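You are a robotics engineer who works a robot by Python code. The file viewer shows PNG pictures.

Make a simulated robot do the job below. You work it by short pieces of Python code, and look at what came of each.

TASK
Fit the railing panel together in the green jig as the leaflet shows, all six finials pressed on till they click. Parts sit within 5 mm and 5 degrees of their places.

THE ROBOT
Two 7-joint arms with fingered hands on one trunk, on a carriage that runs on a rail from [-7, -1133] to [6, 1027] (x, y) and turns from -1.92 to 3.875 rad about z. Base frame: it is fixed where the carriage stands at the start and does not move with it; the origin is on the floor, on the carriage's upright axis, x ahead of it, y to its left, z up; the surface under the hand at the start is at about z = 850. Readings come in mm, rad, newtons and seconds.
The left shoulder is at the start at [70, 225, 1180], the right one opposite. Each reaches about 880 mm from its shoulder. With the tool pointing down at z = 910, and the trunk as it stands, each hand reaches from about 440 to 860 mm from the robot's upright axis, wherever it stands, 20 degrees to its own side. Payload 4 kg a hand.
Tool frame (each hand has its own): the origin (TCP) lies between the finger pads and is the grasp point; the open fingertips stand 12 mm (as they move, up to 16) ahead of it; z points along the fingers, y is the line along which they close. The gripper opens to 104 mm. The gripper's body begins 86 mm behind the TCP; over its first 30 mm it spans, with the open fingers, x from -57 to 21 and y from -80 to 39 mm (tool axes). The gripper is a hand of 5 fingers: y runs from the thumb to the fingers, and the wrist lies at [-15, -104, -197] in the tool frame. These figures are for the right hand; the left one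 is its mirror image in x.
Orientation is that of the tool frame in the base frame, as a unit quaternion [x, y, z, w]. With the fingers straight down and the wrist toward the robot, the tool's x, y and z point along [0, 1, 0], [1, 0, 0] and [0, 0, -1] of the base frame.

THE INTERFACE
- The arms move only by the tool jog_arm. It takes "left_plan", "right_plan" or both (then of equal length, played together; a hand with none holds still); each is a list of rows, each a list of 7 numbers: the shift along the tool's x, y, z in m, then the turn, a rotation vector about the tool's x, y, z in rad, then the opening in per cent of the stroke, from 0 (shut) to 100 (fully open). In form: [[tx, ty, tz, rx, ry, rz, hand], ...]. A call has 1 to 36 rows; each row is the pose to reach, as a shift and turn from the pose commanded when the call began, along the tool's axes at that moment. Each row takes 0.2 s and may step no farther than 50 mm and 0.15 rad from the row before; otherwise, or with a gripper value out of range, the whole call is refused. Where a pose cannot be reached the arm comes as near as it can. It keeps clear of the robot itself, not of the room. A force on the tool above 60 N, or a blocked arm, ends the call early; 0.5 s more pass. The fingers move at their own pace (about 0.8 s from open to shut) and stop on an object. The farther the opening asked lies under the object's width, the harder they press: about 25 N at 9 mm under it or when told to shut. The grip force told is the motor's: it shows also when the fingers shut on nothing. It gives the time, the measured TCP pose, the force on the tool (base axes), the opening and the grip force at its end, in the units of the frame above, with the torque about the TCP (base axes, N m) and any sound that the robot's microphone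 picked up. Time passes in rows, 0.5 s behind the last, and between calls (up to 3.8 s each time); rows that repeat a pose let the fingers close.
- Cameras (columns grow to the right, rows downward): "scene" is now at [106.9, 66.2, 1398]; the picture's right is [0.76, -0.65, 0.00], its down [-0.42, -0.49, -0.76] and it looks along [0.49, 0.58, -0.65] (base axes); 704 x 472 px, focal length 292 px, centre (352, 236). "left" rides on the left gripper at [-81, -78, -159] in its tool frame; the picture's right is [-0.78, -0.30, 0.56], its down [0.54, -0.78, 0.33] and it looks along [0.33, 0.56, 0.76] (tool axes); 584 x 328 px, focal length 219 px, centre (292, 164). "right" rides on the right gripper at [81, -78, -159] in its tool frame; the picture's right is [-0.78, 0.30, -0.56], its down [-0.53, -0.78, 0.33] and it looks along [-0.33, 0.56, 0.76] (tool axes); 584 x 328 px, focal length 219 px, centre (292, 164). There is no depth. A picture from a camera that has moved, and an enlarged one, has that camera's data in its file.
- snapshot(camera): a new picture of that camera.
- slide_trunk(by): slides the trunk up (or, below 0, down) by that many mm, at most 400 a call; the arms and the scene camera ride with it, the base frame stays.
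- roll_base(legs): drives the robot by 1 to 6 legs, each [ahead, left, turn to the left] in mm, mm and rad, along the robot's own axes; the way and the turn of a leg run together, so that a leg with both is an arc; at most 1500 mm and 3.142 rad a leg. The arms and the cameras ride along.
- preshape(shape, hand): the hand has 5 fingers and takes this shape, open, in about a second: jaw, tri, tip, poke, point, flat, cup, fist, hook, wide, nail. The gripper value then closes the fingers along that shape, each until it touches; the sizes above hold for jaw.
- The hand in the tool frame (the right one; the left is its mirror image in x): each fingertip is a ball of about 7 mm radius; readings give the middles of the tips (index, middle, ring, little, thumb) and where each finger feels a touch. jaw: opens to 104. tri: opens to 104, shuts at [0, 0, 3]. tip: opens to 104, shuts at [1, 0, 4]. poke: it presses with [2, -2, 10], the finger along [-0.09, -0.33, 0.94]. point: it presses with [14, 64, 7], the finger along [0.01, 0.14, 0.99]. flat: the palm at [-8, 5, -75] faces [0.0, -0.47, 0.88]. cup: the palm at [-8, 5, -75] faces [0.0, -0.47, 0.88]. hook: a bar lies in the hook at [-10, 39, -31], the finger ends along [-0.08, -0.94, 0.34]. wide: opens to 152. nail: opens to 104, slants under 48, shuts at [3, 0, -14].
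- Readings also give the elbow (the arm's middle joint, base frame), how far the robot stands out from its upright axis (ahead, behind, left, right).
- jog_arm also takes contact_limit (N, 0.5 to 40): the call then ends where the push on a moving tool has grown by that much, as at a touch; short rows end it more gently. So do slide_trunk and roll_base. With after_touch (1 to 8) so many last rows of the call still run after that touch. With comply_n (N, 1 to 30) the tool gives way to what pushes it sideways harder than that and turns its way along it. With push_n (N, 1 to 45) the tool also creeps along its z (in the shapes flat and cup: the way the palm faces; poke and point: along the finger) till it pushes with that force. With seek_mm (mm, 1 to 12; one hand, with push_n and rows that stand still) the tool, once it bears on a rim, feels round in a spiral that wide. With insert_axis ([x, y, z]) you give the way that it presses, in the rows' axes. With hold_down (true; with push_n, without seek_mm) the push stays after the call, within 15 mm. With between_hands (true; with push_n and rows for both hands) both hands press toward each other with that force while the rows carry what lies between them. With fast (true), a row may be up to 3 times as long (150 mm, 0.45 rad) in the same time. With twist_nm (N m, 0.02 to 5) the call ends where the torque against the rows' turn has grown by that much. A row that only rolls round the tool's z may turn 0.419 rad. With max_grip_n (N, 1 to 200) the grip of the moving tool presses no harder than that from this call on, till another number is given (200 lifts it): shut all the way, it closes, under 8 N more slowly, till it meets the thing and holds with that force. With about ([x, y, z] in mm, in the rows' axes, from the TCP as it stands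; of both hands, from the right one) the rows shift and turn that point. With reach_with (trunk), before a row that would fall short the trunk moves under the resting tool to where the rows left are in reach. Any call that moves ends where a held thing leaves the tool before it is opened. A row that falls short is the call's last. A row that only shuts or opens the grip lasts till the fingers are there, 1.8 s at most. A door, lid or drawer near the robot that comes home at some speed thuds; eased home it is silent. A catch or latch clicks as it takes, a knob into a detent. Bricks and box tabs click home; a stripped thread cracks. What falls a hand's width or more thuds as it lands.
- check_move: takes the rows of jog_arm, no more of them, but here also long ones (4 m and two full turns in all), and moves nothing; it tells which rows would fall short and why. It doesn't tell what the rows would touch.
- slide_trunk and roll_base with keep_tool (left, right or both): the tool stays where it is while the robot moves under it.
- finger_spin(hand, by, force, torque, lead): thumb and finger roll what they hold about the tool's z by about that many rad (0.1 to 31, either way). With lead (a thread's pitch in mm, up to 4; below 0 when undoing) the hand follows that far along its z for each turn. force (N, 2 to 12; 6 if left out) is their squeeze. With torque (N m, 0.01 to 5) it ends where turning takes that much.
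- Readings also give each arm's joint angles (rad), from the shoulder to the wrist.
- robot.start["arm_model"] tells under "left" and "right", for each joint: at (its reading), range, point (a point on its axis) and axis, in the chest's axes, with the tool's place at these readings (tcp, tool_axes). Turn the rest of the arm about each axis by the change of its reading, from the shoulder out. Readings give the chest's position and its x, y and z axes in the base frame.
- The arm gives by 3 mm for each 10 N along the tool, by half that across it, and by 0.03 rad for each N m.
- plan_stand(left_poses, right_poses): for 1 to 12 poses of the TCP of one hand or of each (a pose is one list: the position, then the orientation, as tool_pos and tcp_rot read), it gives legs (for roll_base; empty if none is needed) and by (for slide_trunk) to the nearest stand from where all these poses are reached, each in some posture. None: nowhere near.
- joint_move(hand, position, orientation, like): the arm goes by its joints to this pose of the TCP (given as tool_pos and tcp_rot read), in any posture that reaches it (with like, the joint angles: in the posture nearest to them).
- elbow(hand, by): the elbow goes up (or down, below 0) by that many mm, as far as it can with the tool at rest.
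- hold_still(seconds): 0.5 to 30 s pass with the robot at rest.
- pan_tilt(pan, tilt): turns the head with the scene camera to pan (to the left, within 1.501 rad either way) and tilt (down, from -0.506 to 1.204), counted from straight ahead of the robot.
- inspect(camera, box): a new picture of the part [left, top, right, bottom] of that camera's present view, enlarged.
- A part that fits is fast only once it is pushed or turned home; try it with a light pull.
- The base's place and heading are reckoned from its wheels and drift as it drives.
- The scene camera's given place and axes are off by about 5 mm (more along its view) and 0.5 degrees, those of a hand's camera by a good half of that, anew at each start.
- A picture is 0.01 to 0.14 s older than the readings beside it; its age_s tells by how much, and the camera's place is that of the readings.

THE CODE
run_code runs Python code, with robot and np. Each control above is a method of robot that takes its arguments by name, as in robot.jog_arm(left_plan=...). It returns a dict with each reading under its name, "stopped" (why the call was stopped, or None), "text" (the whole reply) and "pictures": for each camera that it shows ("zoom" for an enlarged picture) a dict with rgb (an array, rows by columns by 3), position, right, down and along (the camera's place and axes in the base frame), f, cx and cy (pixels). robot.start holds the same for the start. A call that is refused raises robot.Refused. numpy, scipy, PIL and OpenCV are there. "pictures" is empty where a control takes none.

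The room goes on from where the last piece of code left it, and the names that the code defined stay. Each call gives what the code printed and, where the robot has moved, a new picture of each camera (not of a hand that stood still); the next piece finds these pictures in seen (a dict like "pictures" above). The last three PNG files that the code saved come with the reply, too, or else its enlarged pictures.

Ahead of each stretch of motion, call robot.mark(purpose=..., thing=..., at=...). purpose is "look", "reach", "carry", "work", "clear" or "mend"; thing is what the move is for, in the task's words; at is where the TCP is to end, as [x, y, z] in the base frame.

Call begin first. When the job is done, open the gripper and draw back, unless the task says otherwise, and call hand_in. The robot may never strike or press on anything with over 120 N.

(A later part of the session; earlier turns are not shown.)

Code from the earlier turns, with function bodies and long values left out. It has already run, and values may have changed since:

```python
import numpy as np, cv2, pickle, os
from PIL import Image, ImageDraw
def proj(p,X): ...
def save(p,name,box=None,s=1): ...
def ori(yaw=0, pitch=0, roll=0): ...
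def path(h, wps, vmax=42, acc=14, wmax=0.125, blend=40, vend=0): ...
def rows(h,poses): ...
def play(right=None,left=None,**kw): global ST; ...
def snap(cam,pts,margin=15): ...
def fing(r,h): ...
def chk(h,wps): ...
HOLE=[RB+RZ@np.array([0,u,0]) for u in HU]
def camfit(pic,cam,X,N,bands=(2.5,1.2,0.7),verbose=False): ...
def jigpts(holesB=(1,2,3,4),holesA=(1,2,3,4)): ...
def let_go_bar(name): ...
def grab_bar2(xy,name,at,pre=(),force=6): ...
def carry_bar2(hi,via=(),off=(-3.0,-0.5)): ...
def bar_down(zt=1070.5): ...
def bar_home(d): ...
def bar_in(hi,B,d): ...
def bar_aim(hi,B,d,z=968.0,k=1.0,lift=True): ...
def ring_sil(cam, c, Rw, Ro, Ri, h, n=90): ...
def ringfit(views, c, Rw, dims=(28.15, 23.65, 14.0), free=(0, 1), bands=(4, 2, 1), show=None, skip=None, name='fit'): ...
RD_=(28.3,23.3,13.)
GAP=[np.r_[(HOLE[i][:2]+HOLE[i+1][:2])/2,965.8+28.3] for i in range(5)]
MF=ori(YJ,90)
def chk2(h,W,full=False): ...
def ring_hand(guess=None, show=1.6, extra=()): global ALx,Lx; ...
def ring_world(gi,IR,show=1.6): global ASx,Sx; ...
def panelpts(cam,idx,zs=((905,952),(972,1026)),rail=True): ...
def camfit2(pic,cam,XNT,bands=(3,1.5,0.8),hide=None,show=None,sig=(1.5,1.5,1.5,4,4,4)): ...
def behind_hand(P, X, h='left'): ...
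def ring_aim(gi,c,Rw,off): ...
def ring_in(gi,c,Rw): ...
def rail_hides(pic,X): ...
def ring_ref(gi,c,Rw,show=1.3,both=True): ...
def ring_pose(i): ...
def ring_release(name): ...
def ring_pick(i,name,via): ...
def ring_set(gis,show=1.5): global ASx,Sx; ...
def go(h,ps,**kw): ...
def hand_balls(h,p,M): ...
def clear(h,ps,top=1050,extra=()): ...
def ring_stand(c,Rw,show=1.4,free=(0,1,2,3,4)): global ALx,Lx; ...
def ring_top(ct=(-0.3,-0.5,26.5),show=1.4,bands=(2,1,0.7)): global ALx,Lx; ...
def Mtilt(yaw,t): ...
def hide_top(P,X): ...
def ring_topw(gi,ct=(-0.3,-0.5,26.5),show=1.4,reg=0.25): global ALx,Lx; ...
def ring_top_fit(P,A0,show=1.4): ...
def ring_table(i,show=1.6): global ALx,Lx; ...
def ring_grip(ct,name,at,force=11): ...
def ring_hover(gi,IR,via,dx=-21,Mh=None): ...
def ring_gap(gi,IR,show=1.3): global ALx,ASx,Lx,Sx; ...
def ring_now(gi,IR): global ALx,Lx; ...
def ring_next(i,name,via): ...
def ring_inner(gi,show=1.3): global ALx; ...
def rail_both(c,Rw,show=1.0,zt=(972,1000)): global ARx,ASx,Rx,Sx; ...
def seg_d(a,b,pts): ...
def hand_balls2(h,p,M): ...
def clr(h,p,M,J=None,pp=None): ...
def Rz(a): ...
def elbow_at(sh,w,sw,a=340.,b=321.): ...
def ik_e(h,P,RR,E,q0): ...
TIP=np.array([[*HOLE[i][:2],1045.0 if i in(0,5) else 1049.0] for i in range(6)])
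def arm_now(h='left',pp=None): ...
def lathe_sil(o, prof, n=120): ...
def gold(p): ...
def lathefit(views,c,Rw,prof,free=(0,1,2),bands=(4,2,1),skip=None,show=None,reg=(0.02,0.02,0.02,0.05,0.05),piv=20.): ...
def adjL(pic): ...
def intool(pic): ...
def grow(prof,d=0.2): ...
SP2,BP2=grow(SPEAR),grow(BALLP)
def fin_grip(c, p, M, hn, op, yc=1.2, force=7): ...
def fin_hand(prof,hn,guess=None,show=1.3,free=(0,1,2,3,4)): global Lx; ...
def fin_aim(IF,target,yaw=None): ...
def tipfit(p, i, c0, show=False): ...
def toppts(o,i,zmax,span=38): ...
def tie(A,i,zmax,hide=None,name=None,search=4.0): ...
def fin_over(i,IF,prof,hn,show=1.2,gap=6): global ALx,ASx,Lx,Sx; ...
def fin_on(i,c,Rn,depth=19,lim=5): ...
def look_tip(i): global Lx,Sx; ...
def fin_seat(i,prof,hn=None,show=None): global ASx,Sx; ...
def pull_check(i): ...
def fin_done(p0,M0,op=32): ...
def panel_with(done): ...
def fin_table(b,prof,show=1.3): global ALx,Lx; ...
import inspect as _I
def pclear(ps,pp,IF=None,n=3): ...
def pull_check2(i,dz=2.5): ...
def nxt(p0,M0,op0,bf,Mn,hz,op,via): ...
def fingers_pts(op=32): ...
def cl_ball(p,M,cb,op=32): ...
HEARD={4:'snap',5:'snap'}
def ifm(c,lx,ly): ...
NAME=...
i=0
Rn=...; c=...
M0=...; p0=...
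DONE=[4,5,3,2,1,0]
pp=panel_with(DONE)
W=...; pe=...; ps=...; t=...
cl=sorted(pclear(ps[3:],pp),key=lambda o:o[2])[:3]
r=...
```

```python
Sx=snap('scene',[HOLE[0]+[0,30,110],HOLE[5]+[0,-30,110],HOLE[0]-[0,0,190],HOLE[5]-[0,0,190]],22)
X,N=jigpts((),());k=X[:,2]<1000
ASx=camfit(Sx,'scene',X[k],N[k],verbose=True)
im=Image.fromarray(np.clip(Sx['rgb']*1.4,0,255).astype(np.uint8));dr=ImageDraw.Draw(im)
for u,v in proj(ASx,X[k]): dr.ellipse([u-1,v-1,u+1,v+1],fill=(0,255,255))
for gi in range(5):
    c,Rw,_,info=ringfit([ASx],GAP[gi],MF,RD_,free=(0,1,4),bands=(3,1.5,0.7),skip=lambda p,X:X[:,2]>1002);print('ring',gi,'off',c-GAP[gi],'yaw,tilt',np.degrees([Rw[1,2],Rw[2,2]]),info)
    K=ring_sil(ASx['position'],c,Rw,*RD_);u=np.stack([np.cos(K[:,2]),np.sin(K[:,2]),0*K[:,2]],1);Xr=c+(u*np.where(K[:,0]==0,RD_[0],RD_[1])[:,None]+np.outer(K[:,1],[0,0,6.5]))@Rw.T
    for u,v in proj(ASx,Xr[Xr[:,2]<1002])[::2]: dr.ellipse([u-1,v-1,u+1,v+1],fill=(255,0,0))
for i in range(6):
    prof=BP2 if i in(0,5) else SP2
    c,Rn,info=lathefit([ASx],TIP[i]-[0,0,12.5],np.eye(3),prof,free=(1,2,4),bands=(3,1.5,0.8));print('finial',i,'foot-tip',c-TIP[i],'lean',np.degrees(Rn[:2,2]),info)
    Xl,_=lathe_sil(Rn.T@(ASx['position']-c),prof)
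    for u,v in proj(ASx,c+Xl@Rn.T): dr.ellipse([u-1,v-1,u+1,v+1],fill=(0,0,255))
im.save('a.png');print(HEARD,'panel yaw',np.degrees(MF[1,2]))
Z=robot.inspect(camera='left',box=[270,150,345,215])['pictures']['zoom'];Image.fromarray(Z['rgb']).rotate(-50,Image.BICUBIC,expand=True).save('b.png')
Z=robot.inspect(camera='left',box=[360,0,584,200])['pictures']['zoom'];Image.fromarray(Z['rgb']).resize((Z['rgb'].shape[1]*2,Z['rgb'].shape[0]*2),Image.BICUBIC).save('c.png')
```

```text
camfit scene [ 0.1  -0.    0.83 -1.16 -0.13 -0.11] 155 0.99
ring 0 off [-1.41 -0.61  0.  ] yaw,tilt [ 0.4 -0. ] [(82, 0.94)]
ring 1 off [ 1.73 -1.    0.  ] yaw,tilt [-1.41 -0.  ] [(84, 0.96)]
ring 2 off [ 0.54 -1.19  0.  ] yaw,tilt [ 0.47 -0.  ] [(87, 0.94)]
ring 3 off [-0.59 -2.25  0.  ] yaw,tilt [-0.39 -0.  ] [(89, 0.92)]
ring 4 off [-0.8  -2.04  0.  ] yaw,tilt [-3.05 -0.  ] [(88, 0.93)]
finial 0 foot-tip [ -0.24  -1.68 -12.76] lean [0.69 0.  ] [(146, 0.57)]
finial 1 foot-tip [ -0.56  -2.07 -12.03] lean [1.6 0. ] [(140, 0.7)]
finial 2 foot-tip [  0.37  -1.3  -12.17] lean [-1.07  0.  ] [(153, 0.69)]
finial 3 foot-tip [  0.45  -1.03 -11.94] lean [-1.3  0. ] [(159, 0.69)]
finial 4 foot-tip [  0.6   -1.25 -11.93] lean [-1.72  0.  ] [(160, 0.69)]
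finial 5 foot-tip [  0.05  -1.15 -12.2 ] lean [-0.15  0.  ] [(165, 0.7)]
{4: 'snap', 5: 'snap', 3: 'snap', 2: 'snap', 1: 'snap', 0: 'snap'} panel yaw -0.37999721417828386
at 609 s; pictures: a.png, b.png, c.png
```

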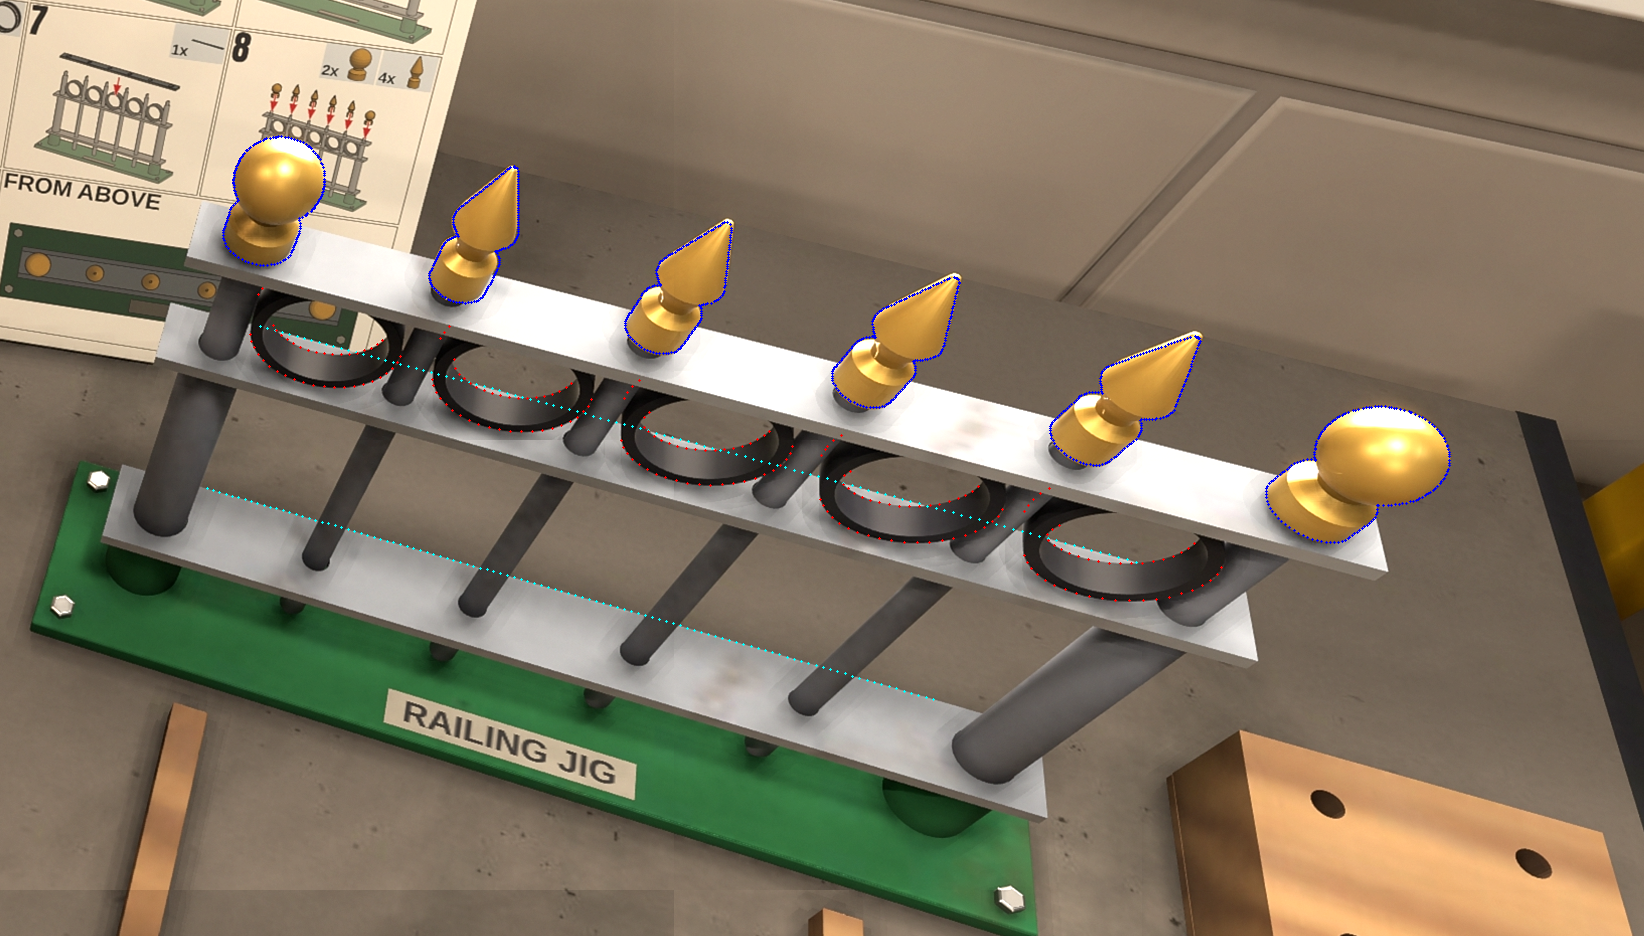

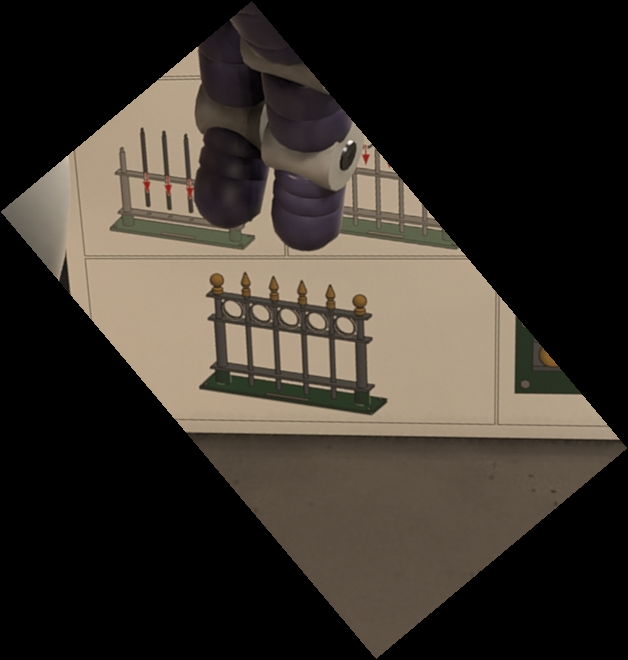

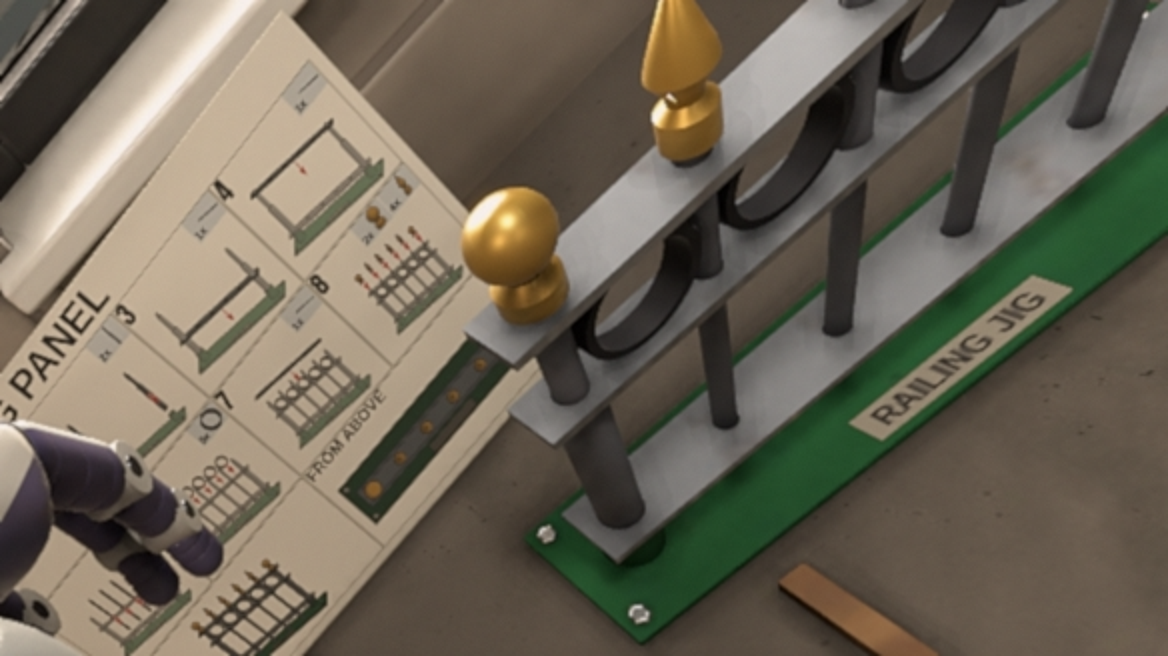

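Request:
hand_in()

```text
Handed in.
```

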